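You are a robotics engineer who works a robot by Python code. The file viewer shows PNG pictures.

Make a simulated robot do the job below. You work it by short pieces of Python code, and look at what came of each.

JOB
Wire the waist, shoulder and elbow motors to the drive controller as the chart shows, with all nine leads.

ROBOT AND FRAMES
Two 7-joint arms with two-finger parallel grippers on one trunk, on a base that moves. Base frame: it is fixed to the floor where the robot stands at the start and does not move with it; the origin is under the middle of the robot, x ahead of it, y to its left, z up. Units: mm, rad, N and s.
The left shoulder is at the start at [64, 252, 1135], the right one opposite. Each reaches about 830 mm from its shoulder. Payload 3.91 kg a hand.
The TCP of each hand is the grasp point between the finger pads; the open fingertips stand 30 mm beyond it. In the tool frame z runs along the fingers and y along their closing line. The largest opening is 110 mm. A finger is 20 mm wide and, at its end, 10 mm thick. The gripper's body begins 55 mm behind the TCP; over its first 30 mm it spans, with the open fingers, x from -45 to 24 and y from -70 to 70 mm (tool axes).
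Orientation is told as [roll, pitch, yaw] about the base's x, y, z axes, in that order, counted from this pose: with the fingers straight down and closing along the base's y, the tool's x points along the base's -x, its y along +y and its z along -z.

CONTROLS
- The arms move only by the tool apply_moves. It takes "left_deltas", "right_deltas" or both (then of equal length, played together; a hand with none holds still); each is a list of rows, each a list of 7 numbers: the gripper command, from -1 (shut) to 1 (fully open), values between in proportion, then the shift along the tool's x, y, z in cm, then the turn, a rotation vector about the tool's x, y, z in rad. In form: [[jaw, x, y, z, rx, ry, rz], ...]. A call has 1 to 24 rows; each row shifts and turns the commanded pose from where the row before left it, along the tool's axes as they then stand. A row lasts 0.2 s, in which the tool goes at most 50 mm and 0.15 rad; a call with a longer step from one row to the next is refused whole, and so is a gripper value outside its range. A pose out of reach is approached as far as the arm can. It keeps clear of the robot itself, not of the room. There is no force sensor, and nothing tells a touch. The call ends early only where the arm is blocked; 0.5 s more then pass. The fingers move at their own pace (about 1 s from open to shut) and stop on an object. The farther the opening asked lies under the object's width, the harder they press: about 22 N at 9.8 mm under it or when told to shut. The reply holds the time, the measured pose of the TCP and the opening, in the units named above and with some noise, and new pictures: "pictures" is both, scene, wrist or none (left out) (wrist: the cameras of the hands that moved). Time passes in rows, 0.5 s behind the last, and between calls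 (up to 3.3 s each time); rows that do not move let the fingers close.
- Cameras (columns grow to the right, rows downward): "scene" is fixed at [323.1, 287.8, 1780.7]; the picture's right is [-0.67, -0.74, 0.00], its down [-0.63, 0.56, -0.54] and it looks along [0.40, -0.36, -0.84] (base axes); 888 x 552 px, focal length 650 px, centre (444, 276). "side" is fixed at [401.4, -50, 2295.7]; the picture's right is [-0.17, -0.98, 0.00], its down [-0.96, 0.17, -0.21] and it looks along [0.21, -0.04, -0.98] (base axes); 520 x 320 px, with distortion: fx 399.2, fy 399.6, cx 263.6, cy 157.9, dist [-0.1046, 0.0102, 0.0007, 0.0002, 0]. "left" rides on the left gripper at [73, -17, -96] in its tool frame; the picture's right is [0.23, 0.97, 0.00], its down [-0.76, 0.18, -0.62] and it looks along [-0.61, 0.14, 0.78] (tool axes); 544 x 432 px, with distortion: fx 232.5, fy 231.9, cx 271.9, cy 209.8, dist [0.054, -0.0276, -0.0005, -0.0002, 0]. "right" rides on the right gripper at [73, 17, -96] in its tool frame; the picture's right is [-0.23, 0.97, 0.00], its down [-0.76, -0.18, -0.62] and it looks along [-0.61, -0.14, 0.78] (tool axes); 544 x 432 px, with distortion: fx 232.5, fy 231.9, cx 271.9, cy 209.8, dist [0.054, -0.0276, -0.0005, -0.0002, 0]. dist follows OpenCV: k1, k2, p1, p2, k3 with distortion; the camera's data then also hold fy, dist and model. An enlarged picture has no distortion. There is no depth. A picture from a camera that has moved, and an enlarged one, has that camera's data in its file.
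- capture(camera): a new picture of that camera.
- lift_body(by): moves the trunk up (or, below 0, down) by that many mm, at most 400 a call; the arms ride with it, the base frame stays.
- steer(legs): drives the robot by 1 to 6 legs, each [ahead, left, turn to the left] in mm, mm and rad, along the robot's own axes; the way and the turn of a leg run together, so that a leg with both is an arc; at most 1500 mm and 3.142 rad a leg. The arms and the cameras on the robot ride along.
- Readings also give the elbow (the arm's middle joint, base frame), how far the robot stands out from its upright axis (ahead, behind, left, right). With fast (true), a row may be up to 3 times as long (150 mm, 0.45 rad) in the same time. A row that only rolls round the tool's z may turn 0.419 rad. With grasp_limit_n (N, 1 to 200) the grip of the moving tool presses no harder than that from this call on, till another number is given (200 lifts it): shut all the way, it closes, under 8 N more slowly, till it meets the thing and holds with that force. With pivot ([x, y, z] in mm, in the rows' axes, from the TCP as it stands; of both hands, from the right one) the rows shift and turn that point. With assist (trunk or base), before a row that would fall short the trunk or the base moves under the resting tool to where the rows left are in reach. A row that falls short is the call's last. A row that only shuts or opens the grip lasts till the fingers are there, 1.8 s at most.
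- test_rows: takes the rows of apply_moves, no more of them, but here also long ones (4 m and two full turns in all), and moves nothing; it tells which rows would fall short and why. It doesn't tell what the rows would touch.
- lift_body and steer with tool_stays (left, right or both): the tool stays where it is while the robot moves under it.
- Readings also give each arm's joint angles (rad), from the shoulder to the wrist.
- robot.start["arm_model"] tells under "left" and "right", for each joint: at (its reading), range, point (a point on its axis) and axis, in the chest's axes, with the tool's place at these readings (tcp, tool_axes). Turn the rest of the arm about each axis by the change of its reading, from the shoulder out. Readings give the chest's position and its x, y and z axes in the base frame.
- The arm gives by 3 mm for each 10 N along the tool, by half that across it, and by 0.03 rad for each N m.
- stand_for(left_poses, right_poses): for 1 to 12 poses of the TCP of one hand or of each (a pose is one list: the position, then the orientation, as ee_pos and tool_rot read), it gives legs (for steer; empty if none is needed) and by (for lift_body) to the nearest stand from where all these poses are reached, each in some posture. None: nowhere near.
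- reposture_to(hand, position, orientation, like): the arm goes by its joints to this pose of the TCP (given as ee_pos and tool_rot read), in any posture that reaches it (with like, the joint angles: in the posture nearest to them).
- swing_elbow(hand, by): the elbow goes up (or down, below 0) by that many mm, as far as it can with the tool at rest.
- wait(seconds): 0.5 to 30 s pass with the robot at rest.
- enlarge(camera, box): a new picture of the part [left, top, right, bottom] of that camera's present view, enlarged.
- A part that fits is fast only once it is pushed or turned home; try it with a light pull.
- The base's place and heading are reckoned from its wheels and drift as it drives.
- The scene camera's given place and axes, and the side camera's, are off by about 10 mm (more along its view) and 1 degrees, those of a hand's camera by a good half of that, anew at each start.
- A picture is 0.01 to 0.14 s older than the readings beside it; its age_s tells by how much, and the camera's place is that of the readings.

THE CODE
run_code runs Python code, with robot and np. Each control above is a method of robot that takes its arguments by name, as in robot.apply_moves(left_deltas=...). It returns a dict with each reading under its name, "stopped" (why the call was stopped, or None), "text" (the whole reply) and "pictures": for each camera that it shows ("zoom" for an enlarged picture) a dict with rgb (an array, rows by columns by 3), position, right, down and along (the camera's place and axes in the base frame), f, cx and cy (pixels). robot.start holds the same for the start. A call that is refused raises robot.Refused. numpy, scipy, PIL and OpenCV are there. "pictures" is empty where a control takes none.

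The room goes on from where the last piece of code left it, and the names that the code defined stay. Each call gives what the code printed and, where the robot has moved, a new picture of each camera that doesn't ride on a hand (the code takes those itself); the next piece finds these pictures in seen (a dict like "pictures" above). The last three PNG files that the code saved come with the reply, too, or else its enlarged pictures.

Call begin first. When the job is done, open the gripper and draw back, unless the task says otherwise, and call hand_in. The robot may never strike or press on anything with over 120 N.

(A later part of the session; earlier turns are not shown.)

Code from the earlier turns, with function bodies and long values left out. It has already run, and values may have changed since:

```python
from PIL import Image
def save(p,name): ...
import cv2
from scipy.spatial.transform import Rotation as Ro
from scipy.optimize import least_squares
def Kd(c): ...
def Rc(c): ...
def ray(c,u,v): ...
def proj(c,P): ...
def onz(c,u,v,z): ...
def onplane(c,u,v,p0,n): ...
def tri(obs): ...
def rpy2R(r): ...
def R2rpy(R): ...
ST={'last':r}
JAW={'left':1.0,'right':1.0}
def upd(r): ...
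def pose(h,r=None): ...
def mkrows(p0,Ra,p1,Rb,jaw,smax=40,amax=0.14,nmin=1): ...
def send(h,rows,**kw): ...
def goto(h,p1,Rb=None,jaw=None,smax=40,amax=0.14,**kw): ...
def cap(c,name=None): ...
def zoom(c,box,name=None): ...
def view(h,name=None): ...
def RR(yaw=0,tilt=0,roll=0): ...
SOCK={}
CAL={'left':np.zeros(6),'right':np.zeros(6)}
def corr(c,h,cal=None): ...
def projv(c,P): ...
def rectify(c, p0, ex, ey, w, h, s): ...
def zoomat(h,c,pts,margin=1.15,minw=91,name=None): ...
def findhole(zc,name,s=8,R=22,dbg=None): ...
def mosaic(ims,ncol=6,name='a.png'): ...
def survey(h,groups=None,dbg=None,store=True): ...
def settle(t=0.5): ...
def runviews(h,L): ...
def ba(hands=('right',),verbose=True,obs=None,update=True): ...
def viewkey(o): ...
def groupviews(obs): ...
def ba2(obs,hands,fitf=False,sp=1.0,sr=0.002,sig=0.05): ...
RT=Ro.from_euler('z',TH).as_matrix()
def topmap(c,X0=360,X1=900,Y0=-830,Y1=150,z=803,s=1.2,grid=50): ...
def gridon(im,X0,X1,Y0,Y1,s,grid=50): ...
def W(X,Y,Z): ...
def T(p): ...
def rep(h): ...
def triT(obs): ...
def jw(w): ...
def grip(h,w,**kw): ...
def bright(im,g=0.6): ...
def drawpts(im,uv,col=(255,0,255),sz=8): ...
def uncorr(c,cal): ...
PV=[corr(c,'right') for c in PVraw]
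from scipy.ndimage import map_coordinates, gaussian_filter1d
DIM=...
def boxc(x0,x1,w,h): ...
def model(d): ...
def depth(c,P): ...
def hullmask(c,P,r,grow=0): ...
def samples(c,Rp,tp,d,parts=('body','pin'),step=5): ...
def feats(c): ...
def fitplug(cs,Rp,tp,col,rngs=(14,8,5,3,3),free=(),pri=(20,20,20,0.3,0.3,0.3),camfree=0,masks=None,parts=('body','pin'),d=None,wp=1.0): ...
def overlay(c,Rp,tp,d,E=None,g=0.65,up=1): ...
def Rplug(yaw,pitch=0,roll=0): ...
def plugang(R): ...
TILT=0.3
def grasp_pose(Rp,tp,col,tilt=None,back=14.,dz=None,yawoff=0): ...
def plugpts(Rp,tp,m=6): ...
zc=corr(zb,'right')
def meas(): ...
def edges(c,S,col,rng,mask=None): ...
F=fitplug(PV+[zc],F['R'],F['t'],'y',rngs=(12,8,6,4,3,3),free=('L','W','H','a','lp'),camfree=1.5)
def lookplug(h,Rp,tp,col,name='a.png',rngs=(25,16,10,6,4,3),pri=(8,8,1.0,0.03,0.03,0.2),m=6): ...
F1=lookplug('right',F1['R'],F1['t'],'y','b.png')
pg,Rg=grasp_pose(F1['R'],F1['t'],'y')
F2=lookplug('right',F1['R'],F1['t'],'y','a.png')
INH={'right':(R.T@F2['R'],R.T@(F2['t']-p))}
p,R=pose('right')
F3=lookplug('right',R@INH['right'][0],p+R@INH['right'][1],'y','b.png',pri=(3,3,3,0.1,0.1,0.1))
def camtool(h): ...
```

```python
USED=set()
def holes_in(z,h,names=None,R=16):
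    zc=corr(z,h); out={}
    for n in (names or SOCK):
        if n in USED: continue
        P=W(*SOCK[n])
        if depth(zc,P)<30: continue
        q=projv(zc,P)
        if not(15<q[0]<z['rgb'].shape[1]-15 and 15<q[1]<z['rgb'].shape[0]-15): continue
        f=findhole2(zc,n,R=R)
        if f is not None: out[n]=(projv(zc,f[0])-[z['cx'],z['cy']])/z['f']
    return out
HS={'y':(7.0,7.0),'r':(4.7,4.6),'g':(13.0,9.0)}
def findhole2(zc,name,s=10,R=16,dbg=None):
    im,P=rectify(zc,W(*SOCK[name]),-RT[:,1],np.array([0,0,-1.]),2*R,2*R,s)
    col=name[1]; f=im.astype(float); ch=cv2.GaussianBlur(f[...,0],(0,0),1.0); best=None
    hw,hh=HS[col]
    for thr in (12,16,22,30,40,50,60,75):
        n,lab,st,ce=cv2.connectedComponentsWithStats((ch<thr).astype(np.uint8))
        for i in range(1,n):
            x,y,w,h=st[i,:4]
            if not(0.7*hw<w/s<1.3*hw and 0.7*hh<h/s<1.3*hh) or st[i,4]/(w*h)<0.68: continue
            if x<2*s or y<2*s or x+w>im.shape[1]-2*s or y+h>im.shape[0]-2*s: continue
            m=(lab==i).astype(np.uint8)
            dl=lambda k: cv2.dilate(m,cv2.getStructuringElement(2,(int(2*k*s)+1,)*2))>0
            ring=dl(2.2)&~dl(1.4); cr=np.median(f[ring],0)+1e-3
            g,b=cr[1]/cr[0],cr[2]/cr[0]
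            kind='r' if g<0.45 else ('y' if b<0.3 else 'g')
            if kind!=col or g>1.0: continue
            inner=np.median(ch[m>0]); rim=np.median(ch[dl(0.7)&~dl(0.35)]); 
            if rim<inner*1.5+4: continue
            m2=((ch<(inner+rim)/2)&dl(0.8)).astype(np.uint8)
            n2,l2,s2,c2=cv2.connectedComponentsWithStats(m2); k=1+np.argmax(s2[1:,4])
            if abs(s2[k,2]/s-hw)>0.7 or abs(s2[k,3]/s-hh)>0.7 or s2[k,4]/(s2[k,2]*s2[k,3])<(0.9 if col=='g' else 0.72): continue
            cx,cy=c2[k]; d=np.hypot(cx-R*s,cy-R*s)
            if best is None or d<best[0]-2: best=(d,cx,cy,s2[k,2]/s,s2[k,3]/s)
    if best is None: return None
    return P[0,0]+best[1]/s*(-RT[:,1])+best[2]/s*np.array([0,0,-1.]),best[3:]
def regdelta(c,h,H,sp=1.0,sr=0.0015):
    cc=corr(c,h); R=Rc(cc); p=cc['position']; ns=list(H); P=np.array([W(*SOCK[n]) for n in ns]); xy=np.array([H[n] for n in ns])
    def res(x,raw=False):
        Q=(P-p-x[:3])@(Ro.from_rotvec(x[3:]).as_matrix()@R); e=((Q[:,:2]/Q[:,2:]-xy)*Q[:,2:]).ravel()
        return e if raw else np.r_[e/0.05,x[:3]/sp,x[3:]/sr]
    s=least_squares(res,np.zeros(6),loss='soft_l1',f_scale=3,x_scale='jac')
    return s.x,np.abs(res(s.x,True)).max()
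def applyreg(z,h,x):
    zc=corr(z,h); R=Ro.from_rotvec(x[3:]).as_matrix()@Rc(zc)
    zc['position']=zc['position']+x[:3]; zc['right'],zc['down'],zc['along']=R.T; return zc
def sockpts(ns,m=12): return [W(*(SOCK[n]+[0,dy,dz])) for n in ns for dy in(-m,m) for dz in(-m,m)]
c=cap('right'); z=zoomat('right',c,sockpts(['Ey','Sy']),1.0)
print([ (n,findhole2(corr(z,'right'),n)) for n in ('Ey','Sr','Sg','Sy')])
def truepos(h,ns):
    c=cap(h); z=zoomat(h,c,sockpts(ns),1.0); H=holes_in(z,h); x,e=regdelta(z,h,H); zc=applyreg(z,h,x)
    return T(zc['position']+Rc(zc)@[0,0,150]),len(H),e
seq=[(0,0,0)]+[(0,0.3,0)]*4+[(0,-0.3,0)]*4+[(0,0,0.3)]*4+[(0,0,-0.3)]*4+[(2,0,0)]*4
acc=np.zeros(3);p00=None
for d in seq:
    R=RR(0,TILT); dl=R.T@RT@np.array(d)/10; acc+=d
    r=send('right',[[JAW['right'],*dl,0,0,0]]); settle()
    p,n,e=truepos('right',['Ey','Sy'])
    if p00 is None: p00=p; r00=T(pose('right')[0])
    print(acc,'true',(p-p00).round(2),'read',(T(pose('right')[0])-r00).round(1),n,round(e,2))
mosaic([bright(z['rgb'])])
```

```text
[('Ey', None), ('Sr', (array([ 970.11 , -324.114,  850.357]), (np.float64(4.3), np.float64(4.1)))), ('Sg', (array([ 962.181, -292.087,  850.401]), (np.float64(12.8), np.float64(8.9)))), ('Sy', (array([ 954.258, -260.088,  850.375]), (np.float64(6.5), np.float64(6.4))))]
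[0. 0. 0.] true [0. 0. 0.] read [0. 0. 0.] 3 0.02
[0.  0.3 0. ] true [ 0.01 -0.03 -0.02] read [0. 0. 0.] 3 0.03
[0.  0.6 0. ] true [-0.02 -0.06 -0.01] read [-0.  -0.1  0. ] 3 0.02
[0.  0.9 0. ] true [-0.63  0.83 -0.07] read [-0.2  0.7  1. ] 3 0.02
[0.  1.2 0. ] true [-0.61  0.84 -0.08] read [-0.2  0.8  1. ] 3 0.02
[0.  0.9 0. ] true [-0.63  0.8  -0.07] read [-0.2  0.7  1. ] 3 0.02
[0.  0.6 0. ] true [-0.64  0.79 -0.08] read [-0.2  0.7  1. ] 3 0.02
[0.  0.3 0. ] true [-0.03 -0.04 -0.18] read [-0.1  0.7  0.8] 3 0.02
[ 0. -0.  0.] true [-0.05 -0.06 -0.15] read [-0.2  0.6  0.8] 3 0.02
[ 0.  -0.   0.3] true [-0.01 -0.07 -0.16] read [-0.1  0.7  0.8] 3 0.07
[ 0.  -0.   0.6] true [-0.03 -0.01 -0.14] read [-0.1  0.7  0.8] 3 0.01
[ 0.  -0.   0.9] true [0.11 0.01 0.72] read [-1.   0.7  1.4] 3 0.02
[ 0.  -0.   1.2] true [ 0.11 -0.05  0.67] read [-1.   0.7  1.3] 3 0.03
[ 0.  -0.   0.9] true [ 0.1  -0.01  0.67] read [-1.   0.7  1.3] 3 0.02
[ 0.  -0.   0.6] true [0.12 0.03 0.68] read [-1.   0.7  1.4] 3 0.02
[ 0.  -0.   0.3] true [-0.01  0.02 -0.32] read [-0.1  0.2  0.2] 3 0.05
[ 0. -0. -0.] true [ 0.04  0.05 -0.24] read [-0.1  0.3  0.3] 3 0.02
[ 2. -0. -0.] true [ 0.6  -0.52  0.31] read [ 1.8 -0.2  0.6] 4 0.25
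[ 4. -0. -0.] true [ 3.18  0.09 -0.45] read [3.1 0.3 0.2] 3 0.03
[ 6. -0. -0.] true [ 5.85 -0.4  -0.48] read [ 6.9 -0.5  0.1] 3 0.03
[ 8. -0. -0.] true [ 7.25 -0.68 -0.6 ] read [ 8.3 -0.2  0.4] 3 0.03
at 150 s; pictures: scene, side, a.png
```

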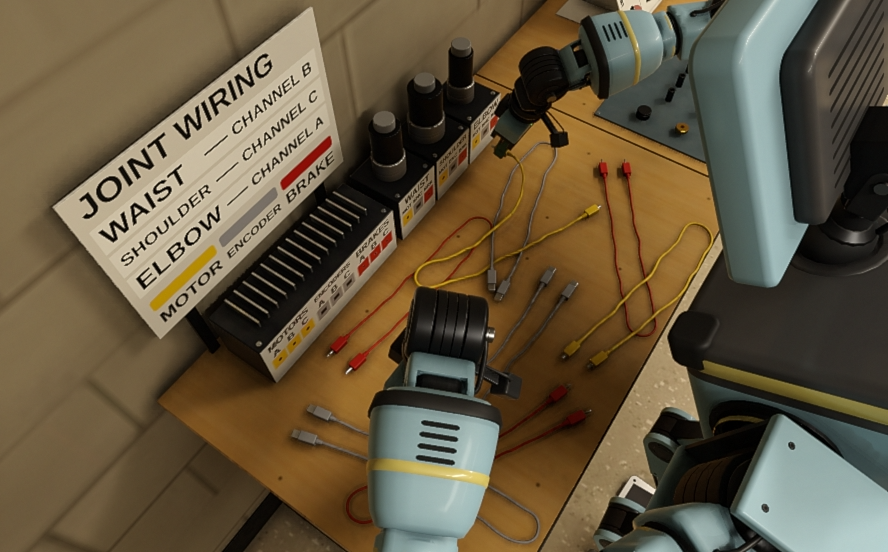

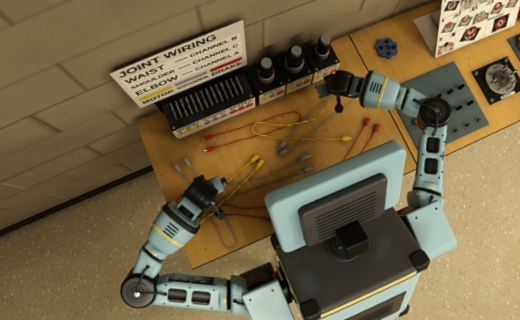

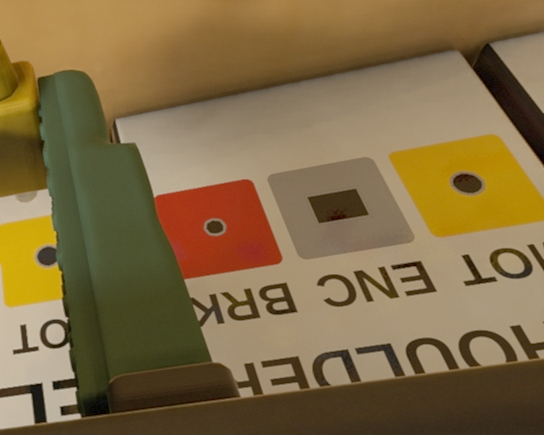

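```python
def rows_to(h,p1,Rb):
    p0,Ra=pose(h); return mkrows(p0,Ra,np.array(p1,float),Rb,JAW[h],smax=150,amax=0.45)
def test(h,p1,Rb):
    r=robot.test_rows(**{h+'_deltas':rows_to(h,p1,Rb)}); return r['text']
goto('right',W(775,-596,878),RR(0,TILT),smax=25); rep('right')
print(test('left',W(750,-400,900),RR(-1.2,0.5)))
print(test('left',W(740,-400,900),RR(-1.0,0.5)))
print(test('left',W(750,-370,900),RR(-0.8,0.5)))
```

```text
right T [ 774.1 -595.6  878.3] roll,tilt,yaw [ 0.002  0.299 -0.004] w 13.8 [2.087, 0.745, -1.864, 1.614, -1.794, 1.119, -2.203] t 150.2
left hand would fall short: row 3 (row 3: joint 7 at its end (1 is at the shoulder); short by 29.0 mm and 0.087 rad; another posture of the arm reaches the last pose; with assist the robot looks for a place from which the rows are in reach)
every row is in reach
every row is in reach
at 150 s; pictures: scene, side
```

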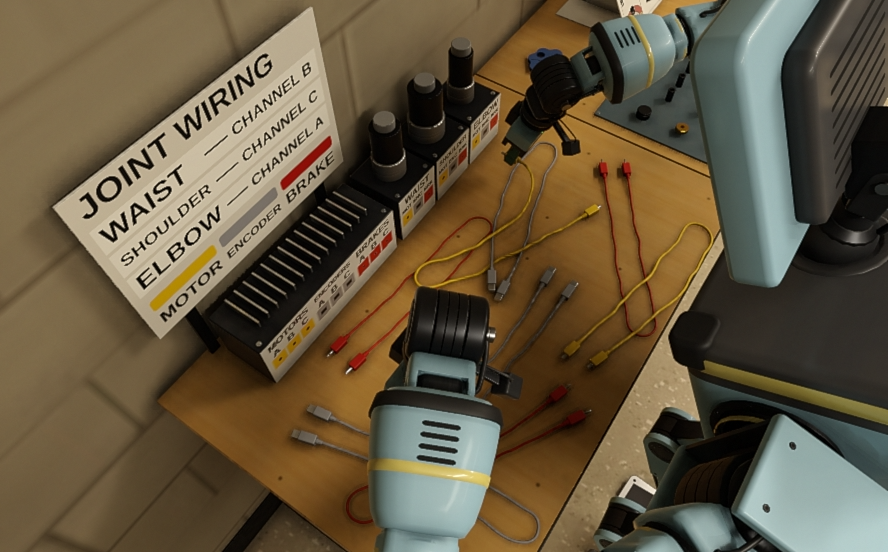

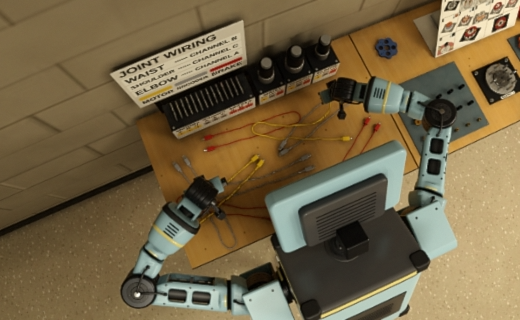

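```python
grip('left',0)
goto('left',W(760,-410,950),RR(-1.0,0.5)); goto('left',W(770,-420,905),RR(-1.0,0.5)); settle(); rep('left')
c=cap('left','a.png')
p,R=pose('right'); Rp,tp=R@INH['right'][0],p+R@INH['right'][1]
zo=zoomat('left',c,plugpts(Rp,tp),1.0,name='b.png'); print(T(c['position']))
```

```text
left T [ 770.8 -420.8  906.1] roll,tilt,yaw [ 0.003  0.499 -1.004] w 0.0 [1.918, 0.148, -1.581, 1.311, -1.785, 1.025, -2.93] t 155.5
[ 696.995 -338.011  955.3  ]
at 155 s; pictures: scene, side, a.png, b.png
```

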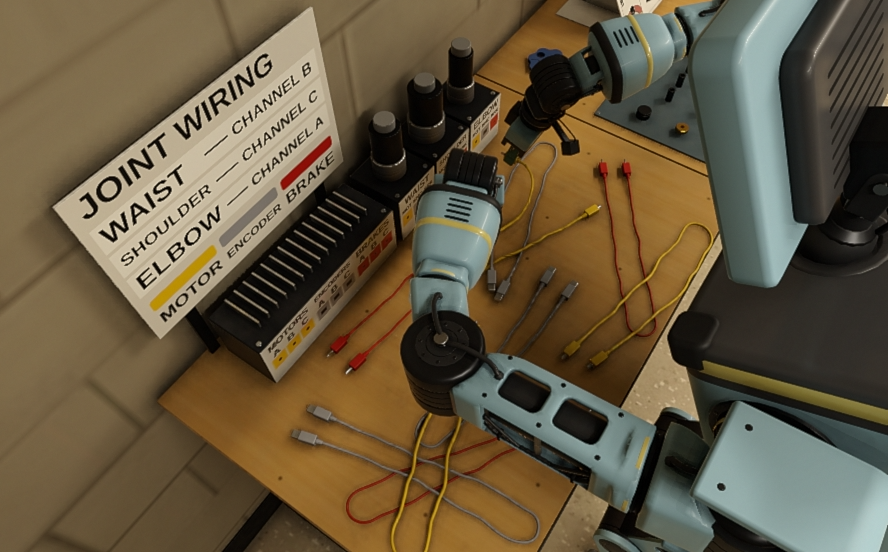

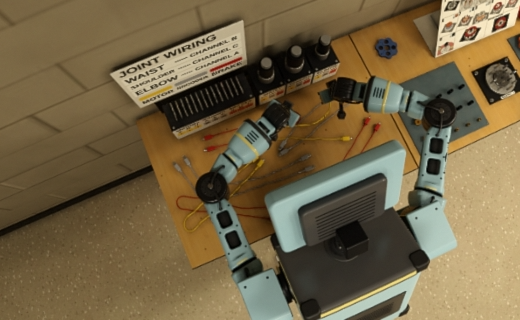

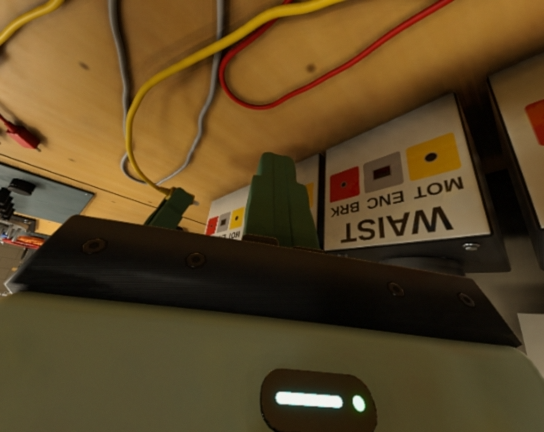

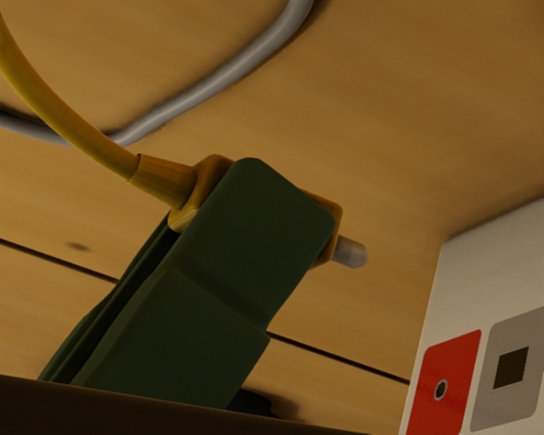

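```python
def model(d):
    r=d['r']; m={'body':(boxc(-d['L']+r,-r,d['W']-2*r,d['H']-2*r),r)}
    if 'a' in d: m['pin']=(np.array([[0,0,0],[d['lp']-d['a'],0,0.]]),d['a'])
    else: m['pin']=(boxc(0,d['lp']-0.3,d['pw']-0.6,d['ph']-0.6),0.3)
    m['relief']=(np.array([[-d['L'],0,0],[-d['L']-20,0,0.]]),4.6)
    return m
def greenmask(c,grow=4):
    f=cv2.GaussianBlur(np.asarray(c['rgb']).astype(np.float32),(0,0),1.5)+2
    m=((f[...,1]>f[...,0]*0.98)&(f[...,2]<f[...,1]*0.8)).astype(np.uint8)
    m=cv2.morphologyEx(m,cv2.MORPH_OPEN,np.ones((5,5),np.uint8))
    m=cv2.dilate(m,cv2.getStructuringElement(2,(2*grow+1,)*2))
    return lambda k,q: m[int(q[1]),int(q[0])]>0
# tool frame from the (corrected) camera: fixed mount
def mount(h):
    s=1 if h=='right' else -1
    return None
MT={}
for h in ('left','right'):
    s=1 if h=='right' else -1
    al=np.array([-73,-17*s,94.]); 
    MT[h]=None
c=cap('right'); p,R=pose('right'); Mr=R.T@Rc(c); c=cap('left'); p,R=pose('left'); Ml=R.T@Rc(c)
print(Mr.T,Ml.T)
D=np.diag([1,-1,1.]); Mr2=Ro.from_matrix([Mr,D@Ml@np.diag([-1,1,1.])]).mean().as_matrix()
MT={'right':(Mr2,np.array([72.8,17,-96.2])),'left':(D@Mr2@np.diag([-1,1,1.]),np.array([72.8,-17,-96.2]))}
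def cam_in_tool(h):
    M,t=MT[h]; return M@Ro.from_rotvec(CAL[h][3:]).as_matrix(), t+M@CAL[h][:3]
def tool_from_cam(h,cc):
    M,t=cam_in_tool(h); R=Rc(cc)@M.T; return cc['position']-R@t,R
def register(h,near,c=None,maxz=2,verbose=True):
    c=c or cap(h); cc=corr(c,h); cand=[]
    for n in SOCK:
        P=W(*SOCK[n])
        if n in USED or depth(cc,P)<40: continue
        Q=(P-cc['position'])@Rc(cc)
        if abs(Q[0]/Q[2])>1.2 or abs(Q[1]/Q[2])>1: continue
        q=projv(cc,P)
        if 12<q[0]<532 and 8<q[1]<300: cand.append((np.linalg.norm(P-near),n,q))
    cand.sort(key=lambda a:a[0]); H={}; tried=set(); nz=0
    for d,n,q in cand:
        if n in tried: continue
        if nz>=maxz and len(H)>0 or nz>=5: break
        grp=[m for _,m,qq in cand if m not in tried and abs(qq[0]-q[0])<75 and abs(qq[1]-q[1])<60]
        tried|=set(grp); z=zoomat(h,c,sockpts(grp,9),1.0); nz+=1
        H.update(holes_in(z,h,grp,R=14))
    if not H: print(h,'NO HOLES'); return c,np.zeros(6),H
    x,e=regdelta(c,h,H)
    if verbose: print(h,'reg',list(H),(x[:3]@RT).round(2),round(e,2))
    return c,x,H
p,R=pose('right'); Rp,tp=R@INH['right'][0],p+R@INH['right'][1]
cl,xl,Hl=register('left',tp); cr,xr,Hr=register('right',tp)
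zo=applyreg(zoomat('left',cl,plugpts(Rp,tp),1.0),'left',xl); zh=applyreg(zoomat('right',cr,plugpts(Rp,tp),1.0),'right',xr)
pt,Rt=tool_from_cam('right',zh); print(T(pt),T(p))
def inhand0(tilt=TILT,x=-12.5,y=-0.7,z=31.5):
    return RR(0,tilt).T@Rplug(0),np.array([x,y,z])
Ri,ti=inhand0()
Ff=fitplug([zh,zo],Rt@Ri,pt+Rt@ti,'y',rngs=(16,10,6,4,3),pri=(3,2,3,0.004,0.1,0.01),masks=[greenmask(zh),greenmask(zo)])
print(T(Ff['t']),plugang(Ff['R']),Rt.T@(Ff['t']-pt),Ff['med'],Ff['inl'],[len(e) for e in Ff['E']])
mosaic([overlay(c,Ff['R'],Ff['t'],Ff['d']) for c in Ff['cs']],2)
for f in (F1,):
    a,b=tool_from_cam('right',F2['cs'][0]); print('pre-close est in tool', b.T@(f['t']-a), T(tool_from_cam('right',f['cs'][0])[0]),T(a))
```

```text
[[-0.229  0.973  0.   ]
 [-0.76  -0.179 -0.625]
 [-0.609 -0.143  0.781]] [[ 0.229  0.974 -0.001]
 [-0.76   0.178 -0.625]
 [-0.608  0.144  0.781]]
left reg ['Ey', 'Eg', 'Er', 'Wr', 'Wg'] [ 0.12  1.4  -0.09] 0.02
right reg ['Sr', 'Sg', 'Sy'] [-0.95  0.55  0.28] 0.15
[ 774.819 -596.323  877.5  ] [ 773.96  -597.204  878.2  ]
[ 797.567 -596.212  851.095] [-0.001  0.005  0.002] [-14.01    0.071  31.913] 0.5485418527926926 0.8245614035087719 [58, 56]
pre-close est in tool [-13.532   1.083  30.632] [ 659.7   -615.287  842.167] [ 658.949 -614.598  832.347]
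at 155 s; pictures: a.png
```

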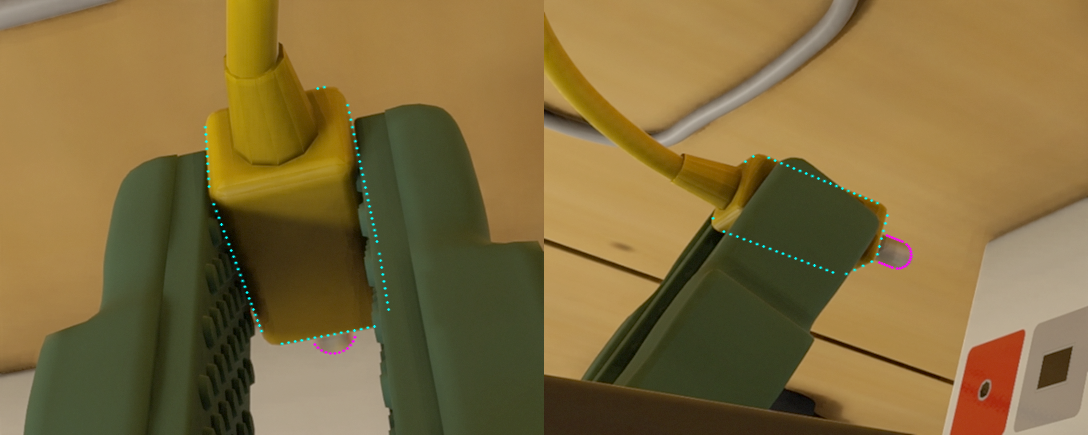

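```python
INH['right']=(Rt.T@Ff['R'],Rt.T@(Ff['t']-pt))
def truetool(h,near,**kw):
    c,x,H=register(h,near,**kw); return tool_from_cam(h,applyreg(c,h,x))+(c,x)
def shift(h,d,rv=(0,0,0),smax=10,pivot=None):
    # d: shift in table axes; rv: turn in table axes
    p,R=pose(h); Rn=RT@Ro.from_rotvec(rv).as_matrix()@RT.T@R
    d=RT@np.array(d,float)
    if pivot is not None: d=d+R@pivot-Rn@pivot
    return send(h,mkrows(p,R,p+d,Rn,JAW[h],smax))
def tiperr(h,sk,col,**kw):
    pt,Rt,c,x=truetool(h,W(*SOCK[sk]),**kw); Ri,ti=INH[h]; Rp=Rt@Ri; tp=pt+Rt@ti
    tip=T(tp+Rp@[DIM[col]['lp'],0,0])-SOCK[sk]
    return tip,Ro.from_matrix(RT.T@Rp).as_rotvec(),(Rp,tp,c,x)
def both(h,sk,col,name='a.png',refit=True,pri=(1.5,1,1.5,0.004,0.05,0.01)):
    ob='left' if h=='right' else 'right'
    tip,rv,(Rp,tp,c,x)=tiperr(h,sk,col)
    co,xo,Ho=register(ob,W(*SOCK[sk]))
    pts=plugpts(Rp,tp,4)
    zh=applyreg(zoomat(h,c,pts,1.0),h,x); zo=applyreg(zoomat(ob,co,pts,1.0),ob,xo)
    print('by holder: tip',tip.round(2),rv)
    f=fitplug([zh,zo],Rp,tp,col,rngs=(8,5,3,3),pri=pri,masks=[greenmask(zh),greenmask(zo)])
    tip2=T(f['t']+f['R']@[DIM[col]['lp'],0,0])-SOCK[sk]
    print('by fit:    tip',tip2.round(2),Ro.from_matrix(RT.T@f['R']).as_rotvec(),round(f['med'],2),round(f['inl'],2))
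    mosaic([overlay(c,f['R'],f['t'],f['d']) for c in f['cs']],2,name)
    return f,tip2
tip,rv,_=tiperr('right','Ey','y'); print(tip,rv)
shift('right',np.array([-12,0,0])-tip,-rv,pivot=INH['right'][1]); settle()
tip,rv,_=tiperr('right','Ey','y'); print(tip,rv)
shift('right',np.array([-3,0,0])-tip,smax=3); settle()
f,tip=both('right','Ey','y')
```

```text
right reg ['Sr', 'Sg', 'Sy'] [-1.    0.71  0.34] 0.03
[-56.888  -0.192   1.329] [ 0.001  0.005 -0.002]
right reg ['Ey', 'Sr', 'Er'] [-0.28 -0.67  0.35] 0.01
[-12.547   0.829  -0.223] [ 0.    -0.005  0.007]
right reg ['Sr', 'Sg'] [-0.23  0.44 -0.05] 0.01
left reg ['Ey', 'Wr', 'Wg'] [ 0.13  1.54 -0.09] 0.02
by holder: tip [-3.    0.22  0.43] [-0.001 -0.006  0.007]
by fit:    tip [-2.6   0.21  0.51] [-0.002 -0.016  0.008] 0.47 0.82
at 159 s; pictures: scene, side, a.png
```

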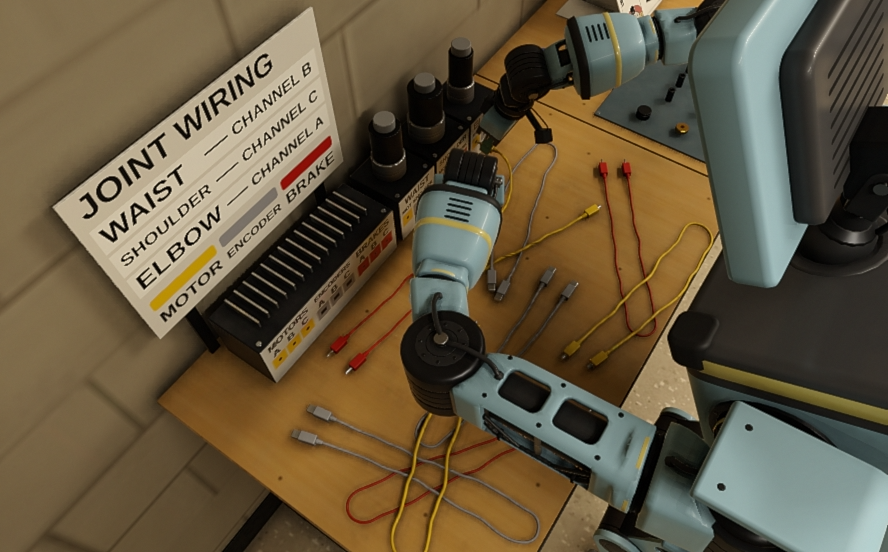

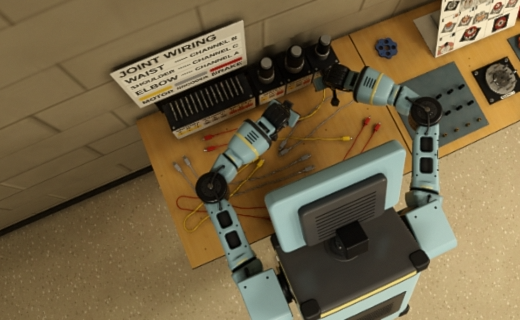

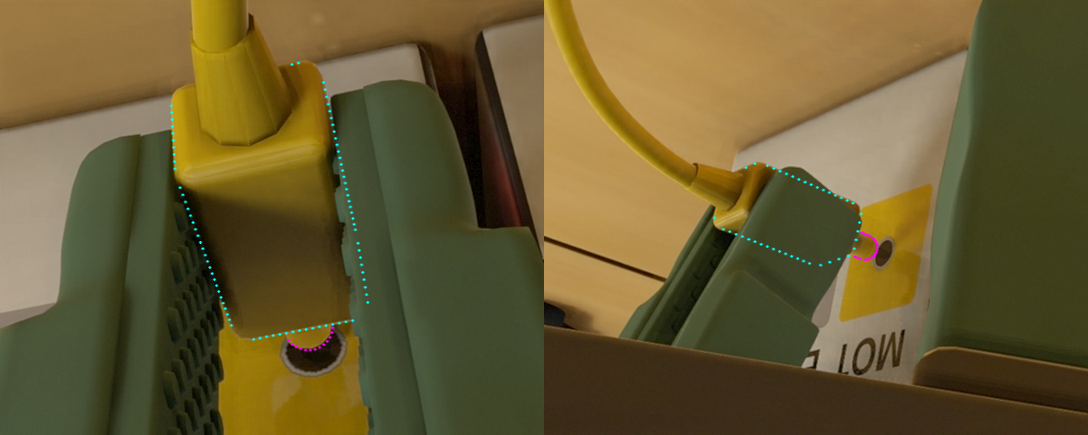

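```python
shift('right',[7,-0.2,-0.4],smax=2); settle(); rep('right')
f,tip=both('right','Ey','y')
```

```text
right T [ 833.9 -596.1  876.8] roll,tilt,yaw [-0.001  0.302  0.004] w 13.8 [2.051, 0.604, -1.833, 1.306, -1.705, 1.093, -2.396] t 160.5
right reg ['Sr', 'Sg'] [-0.45  0.39 -0.34] 0.01
left reg ['Wr', 'Wg'] [ 0.21  1.36 -0.27] 0.01
by holder: tip [2.68 0.24 0.08] [-0.    -0.     0.009]
by fit:    tip [2.59 0.36 0.65] [ 0.    -0.013  0.009] 0.85 0.69
at 160 s; pictures: scene, side, a.png
```

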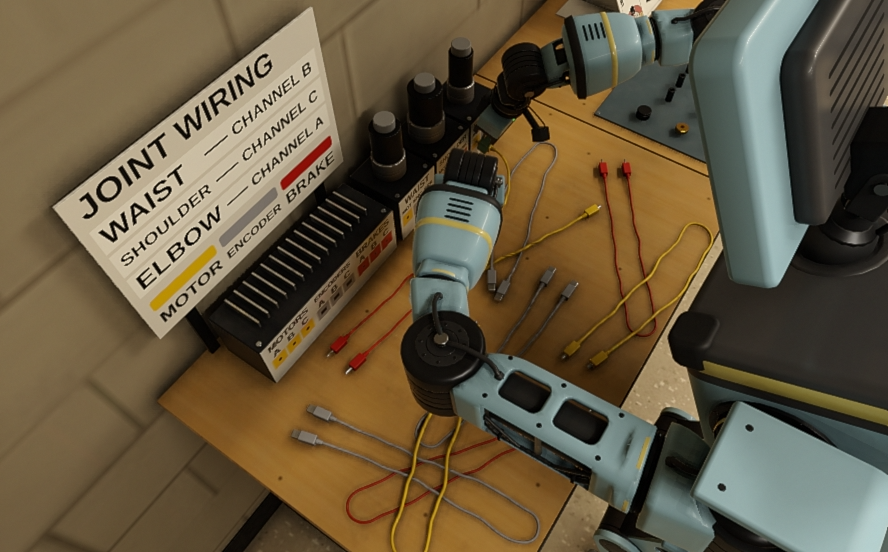

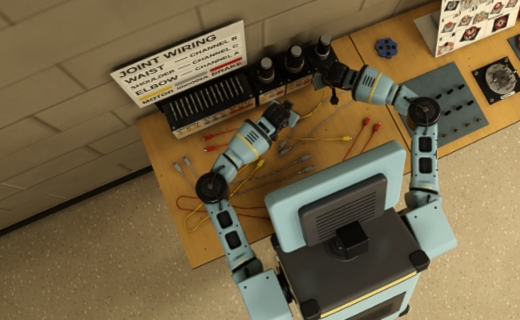

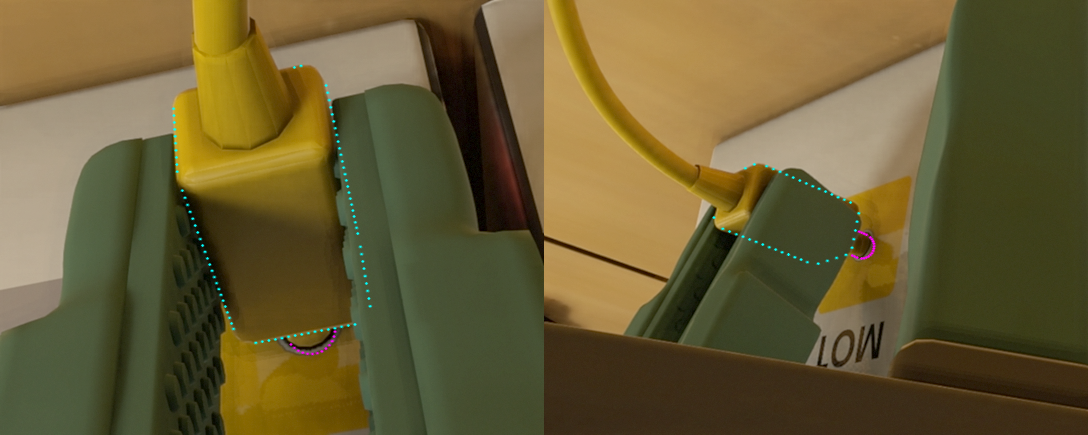

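```python
for d in (3,3,2):
    shift('right',[d,0,0],smax=1.5); settle(); tip,rv,_=tiperr('right','Ey','y'); print(d,tip.round(2),rv,ST['last']['right_width'])
f,tip=both('right','Ey','y')
```

```text
right reg ['Sr', 'Sg'] [-1.28  0.12  0.16] 0.03
3 [4.4  0.22 0.04] [0.001 0.006 0.007] 13.8
right reg ['Sr', 'Sg'] [-0.62  0.11 -0.36] 0.02
3 [7.57 0.25 0.  ] [0.001 0.006 0.009] 13.8
right reg ['Sr', 'Sg'] [-0.43  0.19 -0.52] 0.01
2 [9.46 0.27 0.01] [-0.     0.005  0.009] 13.8
right reg ['Sr', 'Sg'] [-0.44  0.18 -0.51] 0.01
left reg ['Wr', 'Wg'] [ 1.25  0.19 -0.39] 0.02
by holder: tip [9.45 0.27 0.02] [-0.     0.005  0.009]
by fit:    tip [ 9.74 -0.06 -0.02] [-0.    -0.003  0.002] 0.87 0.8
at 164 s; pictures: scene, side, a.png
```

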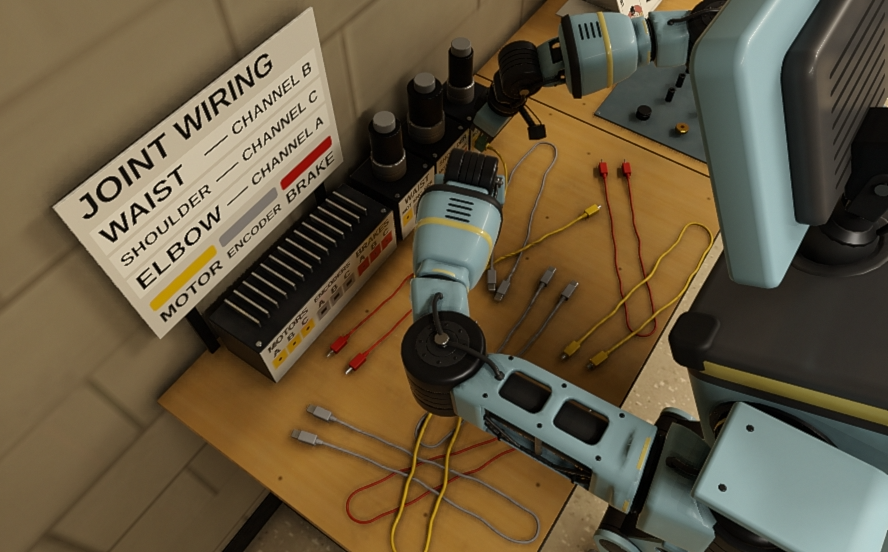

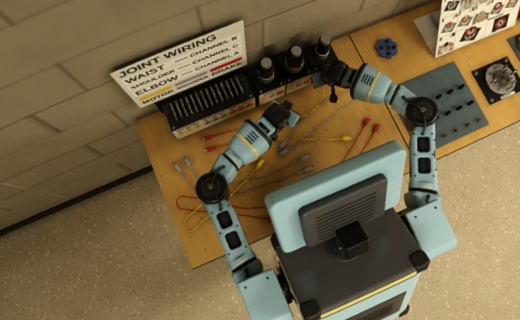

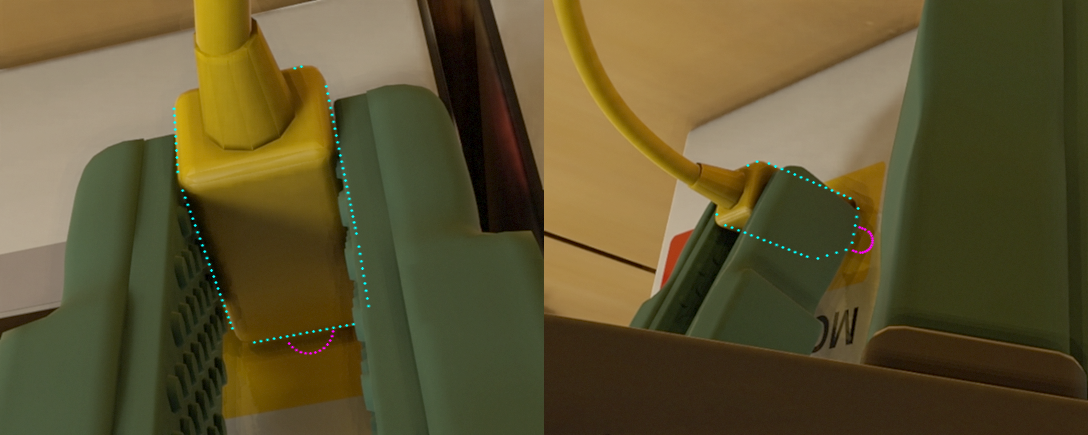

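```python
for d in (1.5,-2,-2,-1,-1):
    shift('right',[d,0,0],smax=1.5); settle(); tip,rv,_=tiperr('right','Ey','y',verbose=False); print(d,tip.round(2),rv,T(pose('right')[0]))
f,tip=both('right','Ey','y')
```

```text
1.5 [9.54 0.28 0.  ] [-0.     0.006  0.008] [ 840.898 -596.057  876.8  ]
-2 [9.47 0.24 0.09] [0.    0.002 0.008] [ 840.898 -596.057  876.7  ]
-2 [9.5  0.23 0.09] [ 0.001 -0.004  0.009] [ 840.68  -596.106  876.5  ]
-1 [9.54 0.26 0.04] [ 0.002 -0.008  0.008] [ 840.582 -596.082  876.4  ]
-1 [9.39 0.22 0.1 ] [ 0.003 -0.008  0.008] [ 840.558 -596.179  876.4  ]
right reg ['Sr', 'Sg'] [ 0.01 -0.31 -0.22] 0.03
left reg ['Wr', 'Wg'] [ 1.13  0.32 -0.98] 0.02
by holder: tip [9.39 0.22 0.1 ] [ 0.003 -0.008  0.008]
by fit:    tip [9.41 0.09 0.2 ] [ 0.003 -0.011  0.002] 0.71 0.74
at 170 s; pictures: scene, side, a.png
```

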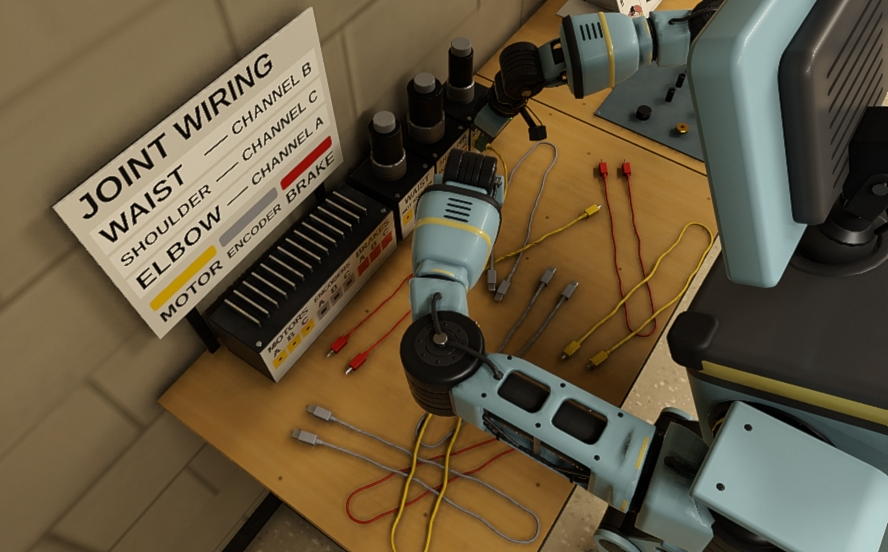

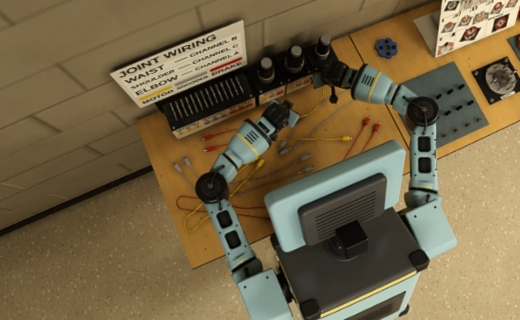

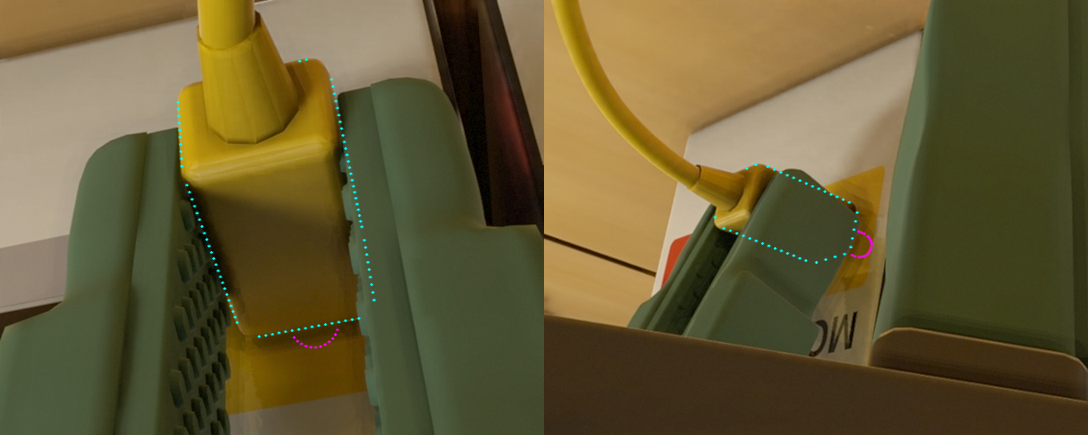

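```python
shift('right',[2.5,0,0],smax=1.5)
print(grip('right',20)); settle()
shift('right',[-8,0,28],smax=10); shift('right',[-30,0,30],smax=20); settle(); rep('right')
USED.add('Ey')
def checkplug(h,sk,name='a.png'):
    col=sk[1]; Rp=Rplug(0); tp=W(*SOCK[sk])
    c,x,H=register(h,tp); z=applyreg(zoomat(h,c,plugpts(Rp,tp,4),1.0),h,x)
    f=fitplug([z],Rp,tp,col,rngs=(8,5,3),pri=(3,0.3,0.3,0.03,0.03,0.03),parts=('body',),masks=[greenmask(z)])
    print(sk,'offset',(T(f['t'])-SOCK[sk]).round(2),plugang(f['R']),round(f['med'],2),round(f['inl'],2))
    im=overlay(z,Rp,tp,DIM[col])
    if name: Image.fromarray(im).save(name)
    return im
checkplug('left','Ey');
```

```text
20.1
right T [ 804.6 -598.2  934.9] roll,tilt,yaw [0.    0.304 0.001] w 20.1 [2.178, 0.696, -1.834, 1.499, -1.679, 1.19, -2.316] t 174.1
left reg ['Er', 'Wr'] [ 1.11  0.22 -0.81] 0.0
Ey offset [0.22 0.04 0.  ] [ 0.001  0.002 -0.026] 0.37 0.93
at 174 s; pictures: scene, side, a.png
```

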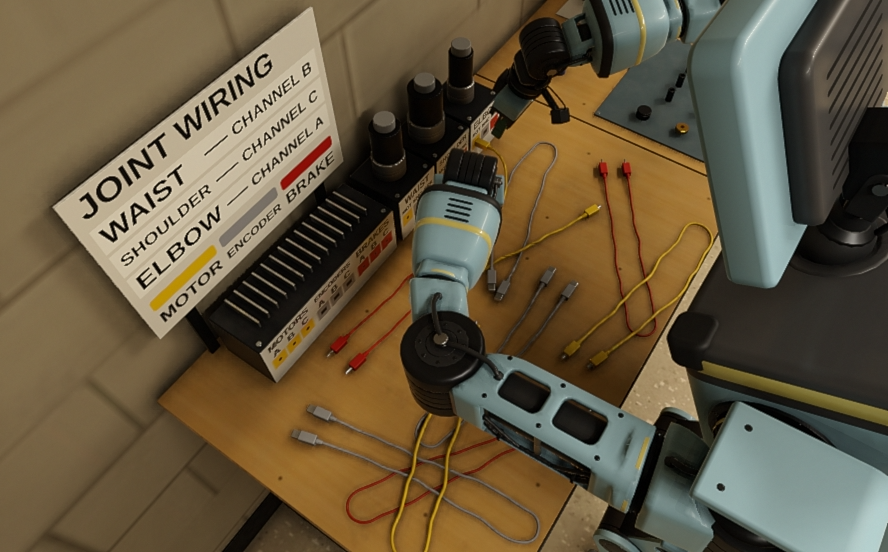

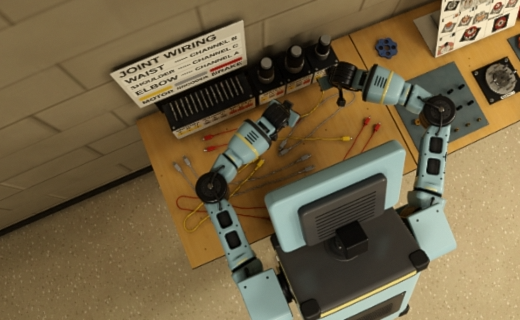

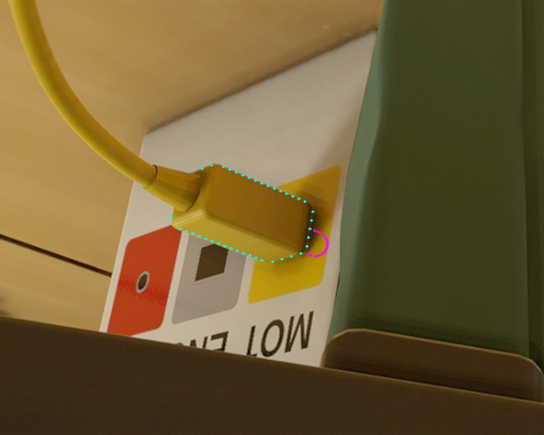

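```python
goto('right',W(640,-680,1020),RR(-0.3,0.2))
goto('left',W(700,-380,960),RR(0,0.3),jaw=jw(110))
print(test('left',W(670,-340,900),RR(1.9,0.1)))
goto('left',W(670,-340,930),RR(1.0,0.2)); goto('left',W(670,-340,900),RR(1.9,0.1)); settle(); rep('left')
c=cap('left','a.png')
pa=[W(668+dx,-358+dy,807) for dx in(-45,45) for dy in (-40,40)]
z=zoomat('left',c,pa,1.0,name='b.png'); GV=[corr(z,'left')]
```

```text
every row is in reach
left T [ 667.4 -340.7  901.8] roll,tilt,yaw [0.004 0.105 1.894] w 110.1 [1.883, 0.161, -1.518, 1.482, -1.71, 1.689, 0.084] t 182.7
at 183 s; pictures: scene, side, a.png, b.png
```

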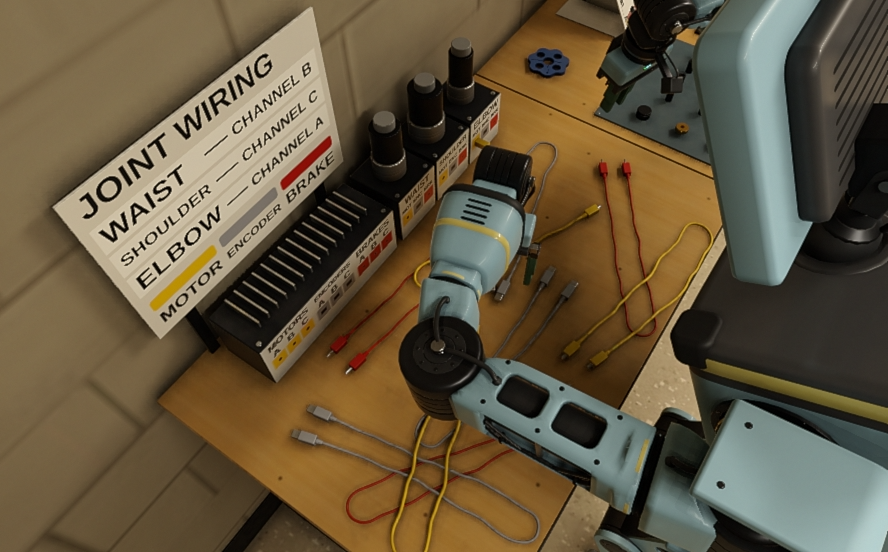

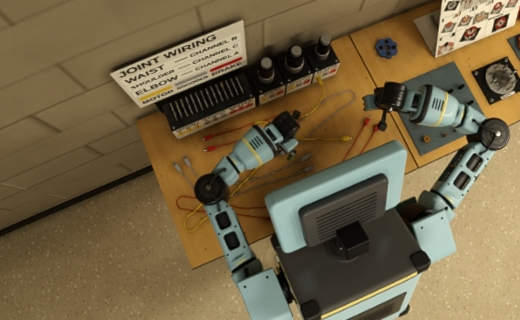

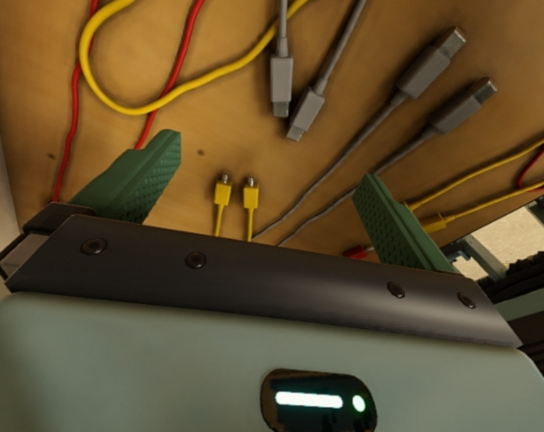

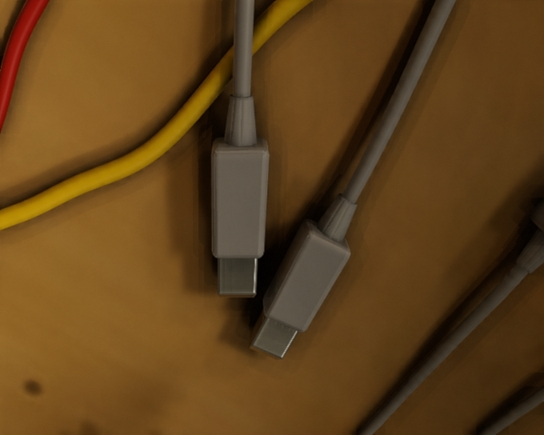

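```python
pg2=[W(601+dx,-420+dy,807) for dx in(-22,22) for dy in (-35,35)]
G2V=[corr(zoomat('left',c,pg2,1.0),'left')]
for (X,Y,Z,yaw,tilt) in [(605,-440,880,1.57,0.25),(610,-420,870,0.0,0.35),(600,-400,880,-0.9,0.2)]:
    goto('left',W(X,Y,max(Z,900)),RR(yaw,tilt)); goto('left',W(X,Y,Z),RR(yaw,tilt)); settle(); rep('left')
    G2V.append(corr(zoomat('left',cap('left'),pg2,1.0),'left'))
mosaic([bright(z['rgb']) for z in G2V],2)
```

```text
left T [ 605.1 -440.5  878.3] roll,tilt,yaw [-0.003  0.246  1.572] w 110.1 [1.904, -0.19, -1.665, 1.307, -1.688, 1.719, -0.047] t 184.8
left T [ 610.6 -419.9  871.5] roll,tilt,yaw [-0.001  0.349  0.004] w 110.1 [2.023, -0.007, -1.834, 1.745, -1.974, 1.396, -1.29] t 188.6
left T [ 599.6 -401.5  881.2] roll,tilt,yaw [ 0.     0.2   -0.895] w 110.1 [2.058, 0.143, -1.824, 1.805, -1.754, 1.183, -2.314] t 191.6
at 192 s; pictures: scene, side, a.png
```

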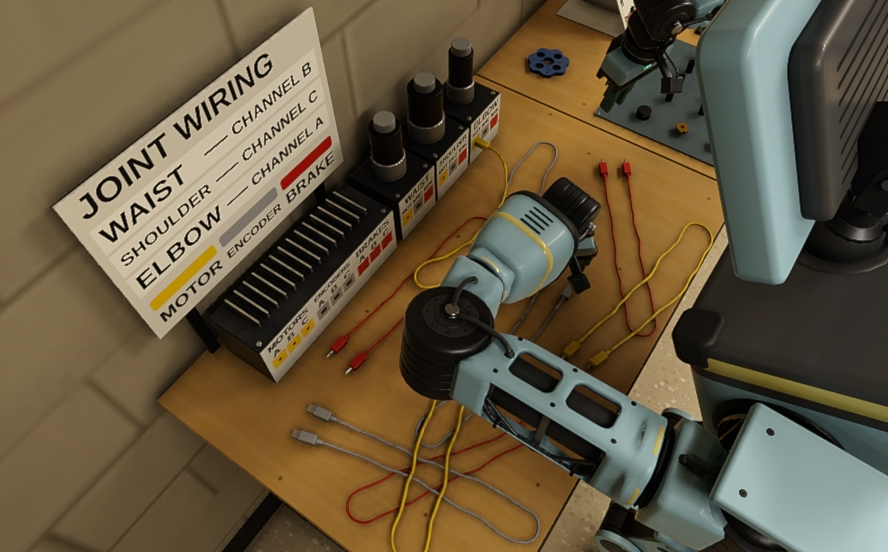

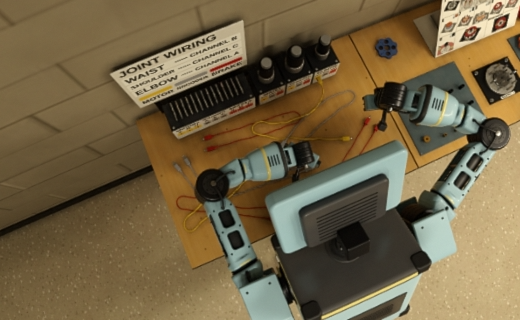

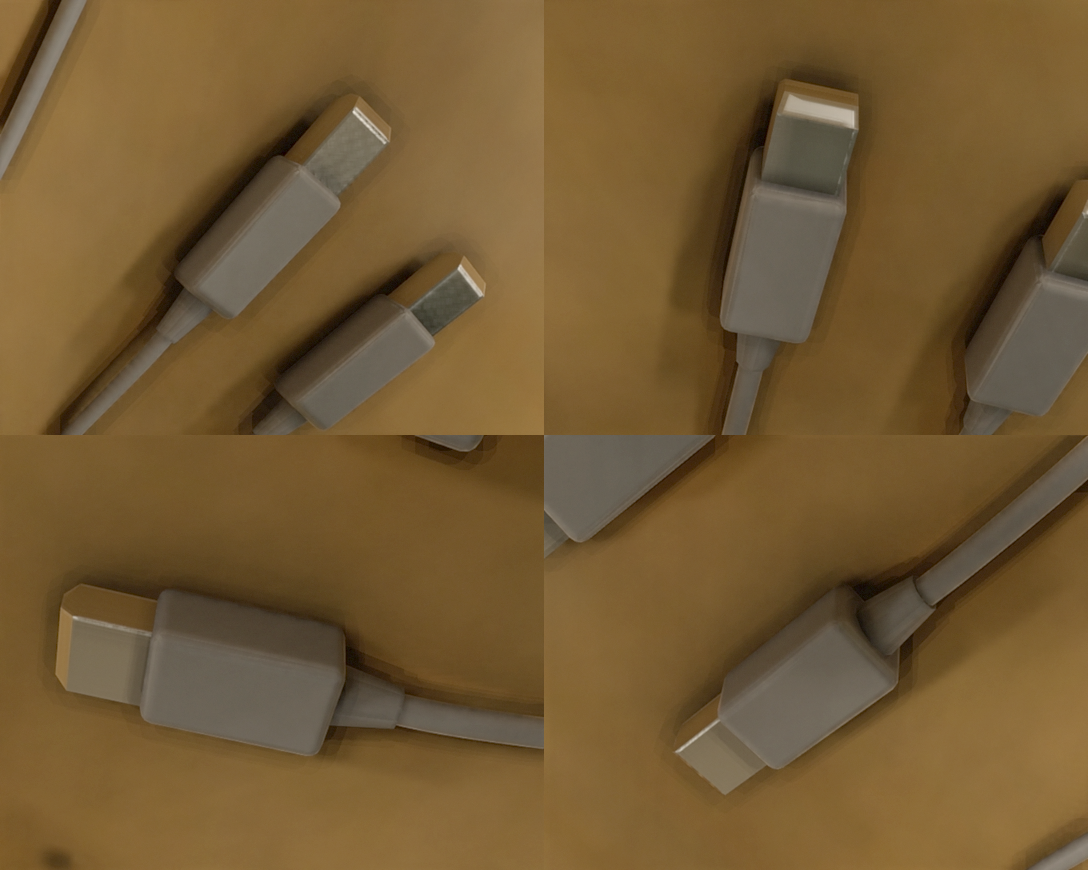

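```python
def model(d):
    r=d['r']; m={'body':(boxc(-d['L']+r,-r,d['W']-2*r,d['H']-2*r),r)}
    if 'a' in d: m['pin']=(np.array([[0,0,0],[d['lp']-d['a'],0,0.]]),d['a'])
    else: m['pin']=(np.r_[boxc(0,d['lp']-d['cl'],d['pw'],d['ph']),boxc(d['lp'],d['lp'],d['pw']-2*d['cw'],d['ph']-2*d['cw'])[:4]],0.01)
    m['relief']=(np.array([[-d['L'],0,0],[-d['L']-20,0,0.]]),4.6)
    return m
A=triT([(G2V[0],352,110),(G2V[1],782-544,113),(G2V[2],68,690-435),(G2V[3],725-544,793-435)]);B=triT([(G2V[0],386,143),(G2V[1],853-544,127),(G2V[2],73,617-435),(G2V[3],675-544,752-435)])
print(A,B)
print(triT([(G2V[0],302,166),(G2V[1],754-544,186),(G2V[2],142,718-435),(G2V[3],772-544,768-435)]),triT([(G2V[0],338,203),(G2V[1],845-544,200),(G2V[2],155,635-435),(G2V[3],720-544,715-435)]))
print(triT([(G2V[0],195,285),(G2V[1],724-544,327),(G2V[2],316,754-435),(G2V[3],895-544,685-435)]),triT([(G2V[0],232,317),(G2V[1],805-544,342),(G2V[2],335,665-435),(G2V[3],835-544,620-435)]))
```

```text
(array([ 607.92, -445.08,  809.34]), [0.7, 0.8, 0.4, 0.7]) (array([ 596.94, -445.76,  809.08]), [0.6, 1.6, 0.5, 0.9])
(array([ 608.52, -433.87,  810.8 ]), [1.0, 1.3, 0.1, 1.0]) (array([ 595.42, -434.31,  810.01]), [0.8, 0.8, 0.3, 0.8])
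(array([ 607.4 , -407.24,  811.18]), [1.4, 1.2, 0.5, 0.7]) (array([ 593.55, -408.05,  810.38]), [0.7, 1.9, 1.3, 0.7])
at 192 s; pictures: none, as the robot has not moved
```

```python
DIM['g']=dict(L=28.,W=15.,H=12.,r=1.2,pw=11.7,ph=8.,lp=13.5,cl=2.,cw=1.2)
Fg=fitplug(G2V,Rplug(-1.52),W(602,-434.3,805.6),'g',rngs=(14,10,7,5,4,3,3),free=('L','W','H','pw','ph','lp'),camfree=1.5)
print(T(Fg['t']),plugang(Fg['R']),{k:round(float(v),2) for k,v in Fg['d'].items()},Fg['med'],Fg['inl'])
mosaic([overlay(c,Fg['R'],Fg['t'],Fg['d']) for c in Fg['cs']],2)
```

```text
[ 601.889 -434.706  805.366] [-1.526  0.015 -0.007] {'L': 28.28, 'W': 14.9, 'H': 12.31, 'r': 1.2, 'pw': 12.2, 'ph': 7.96, 'lp': 12.63, 'cl': 2.0, 'cw': 1.2} 0.3598816652956849 0.9402985074626866
at 192 s; pictures: a.png
```

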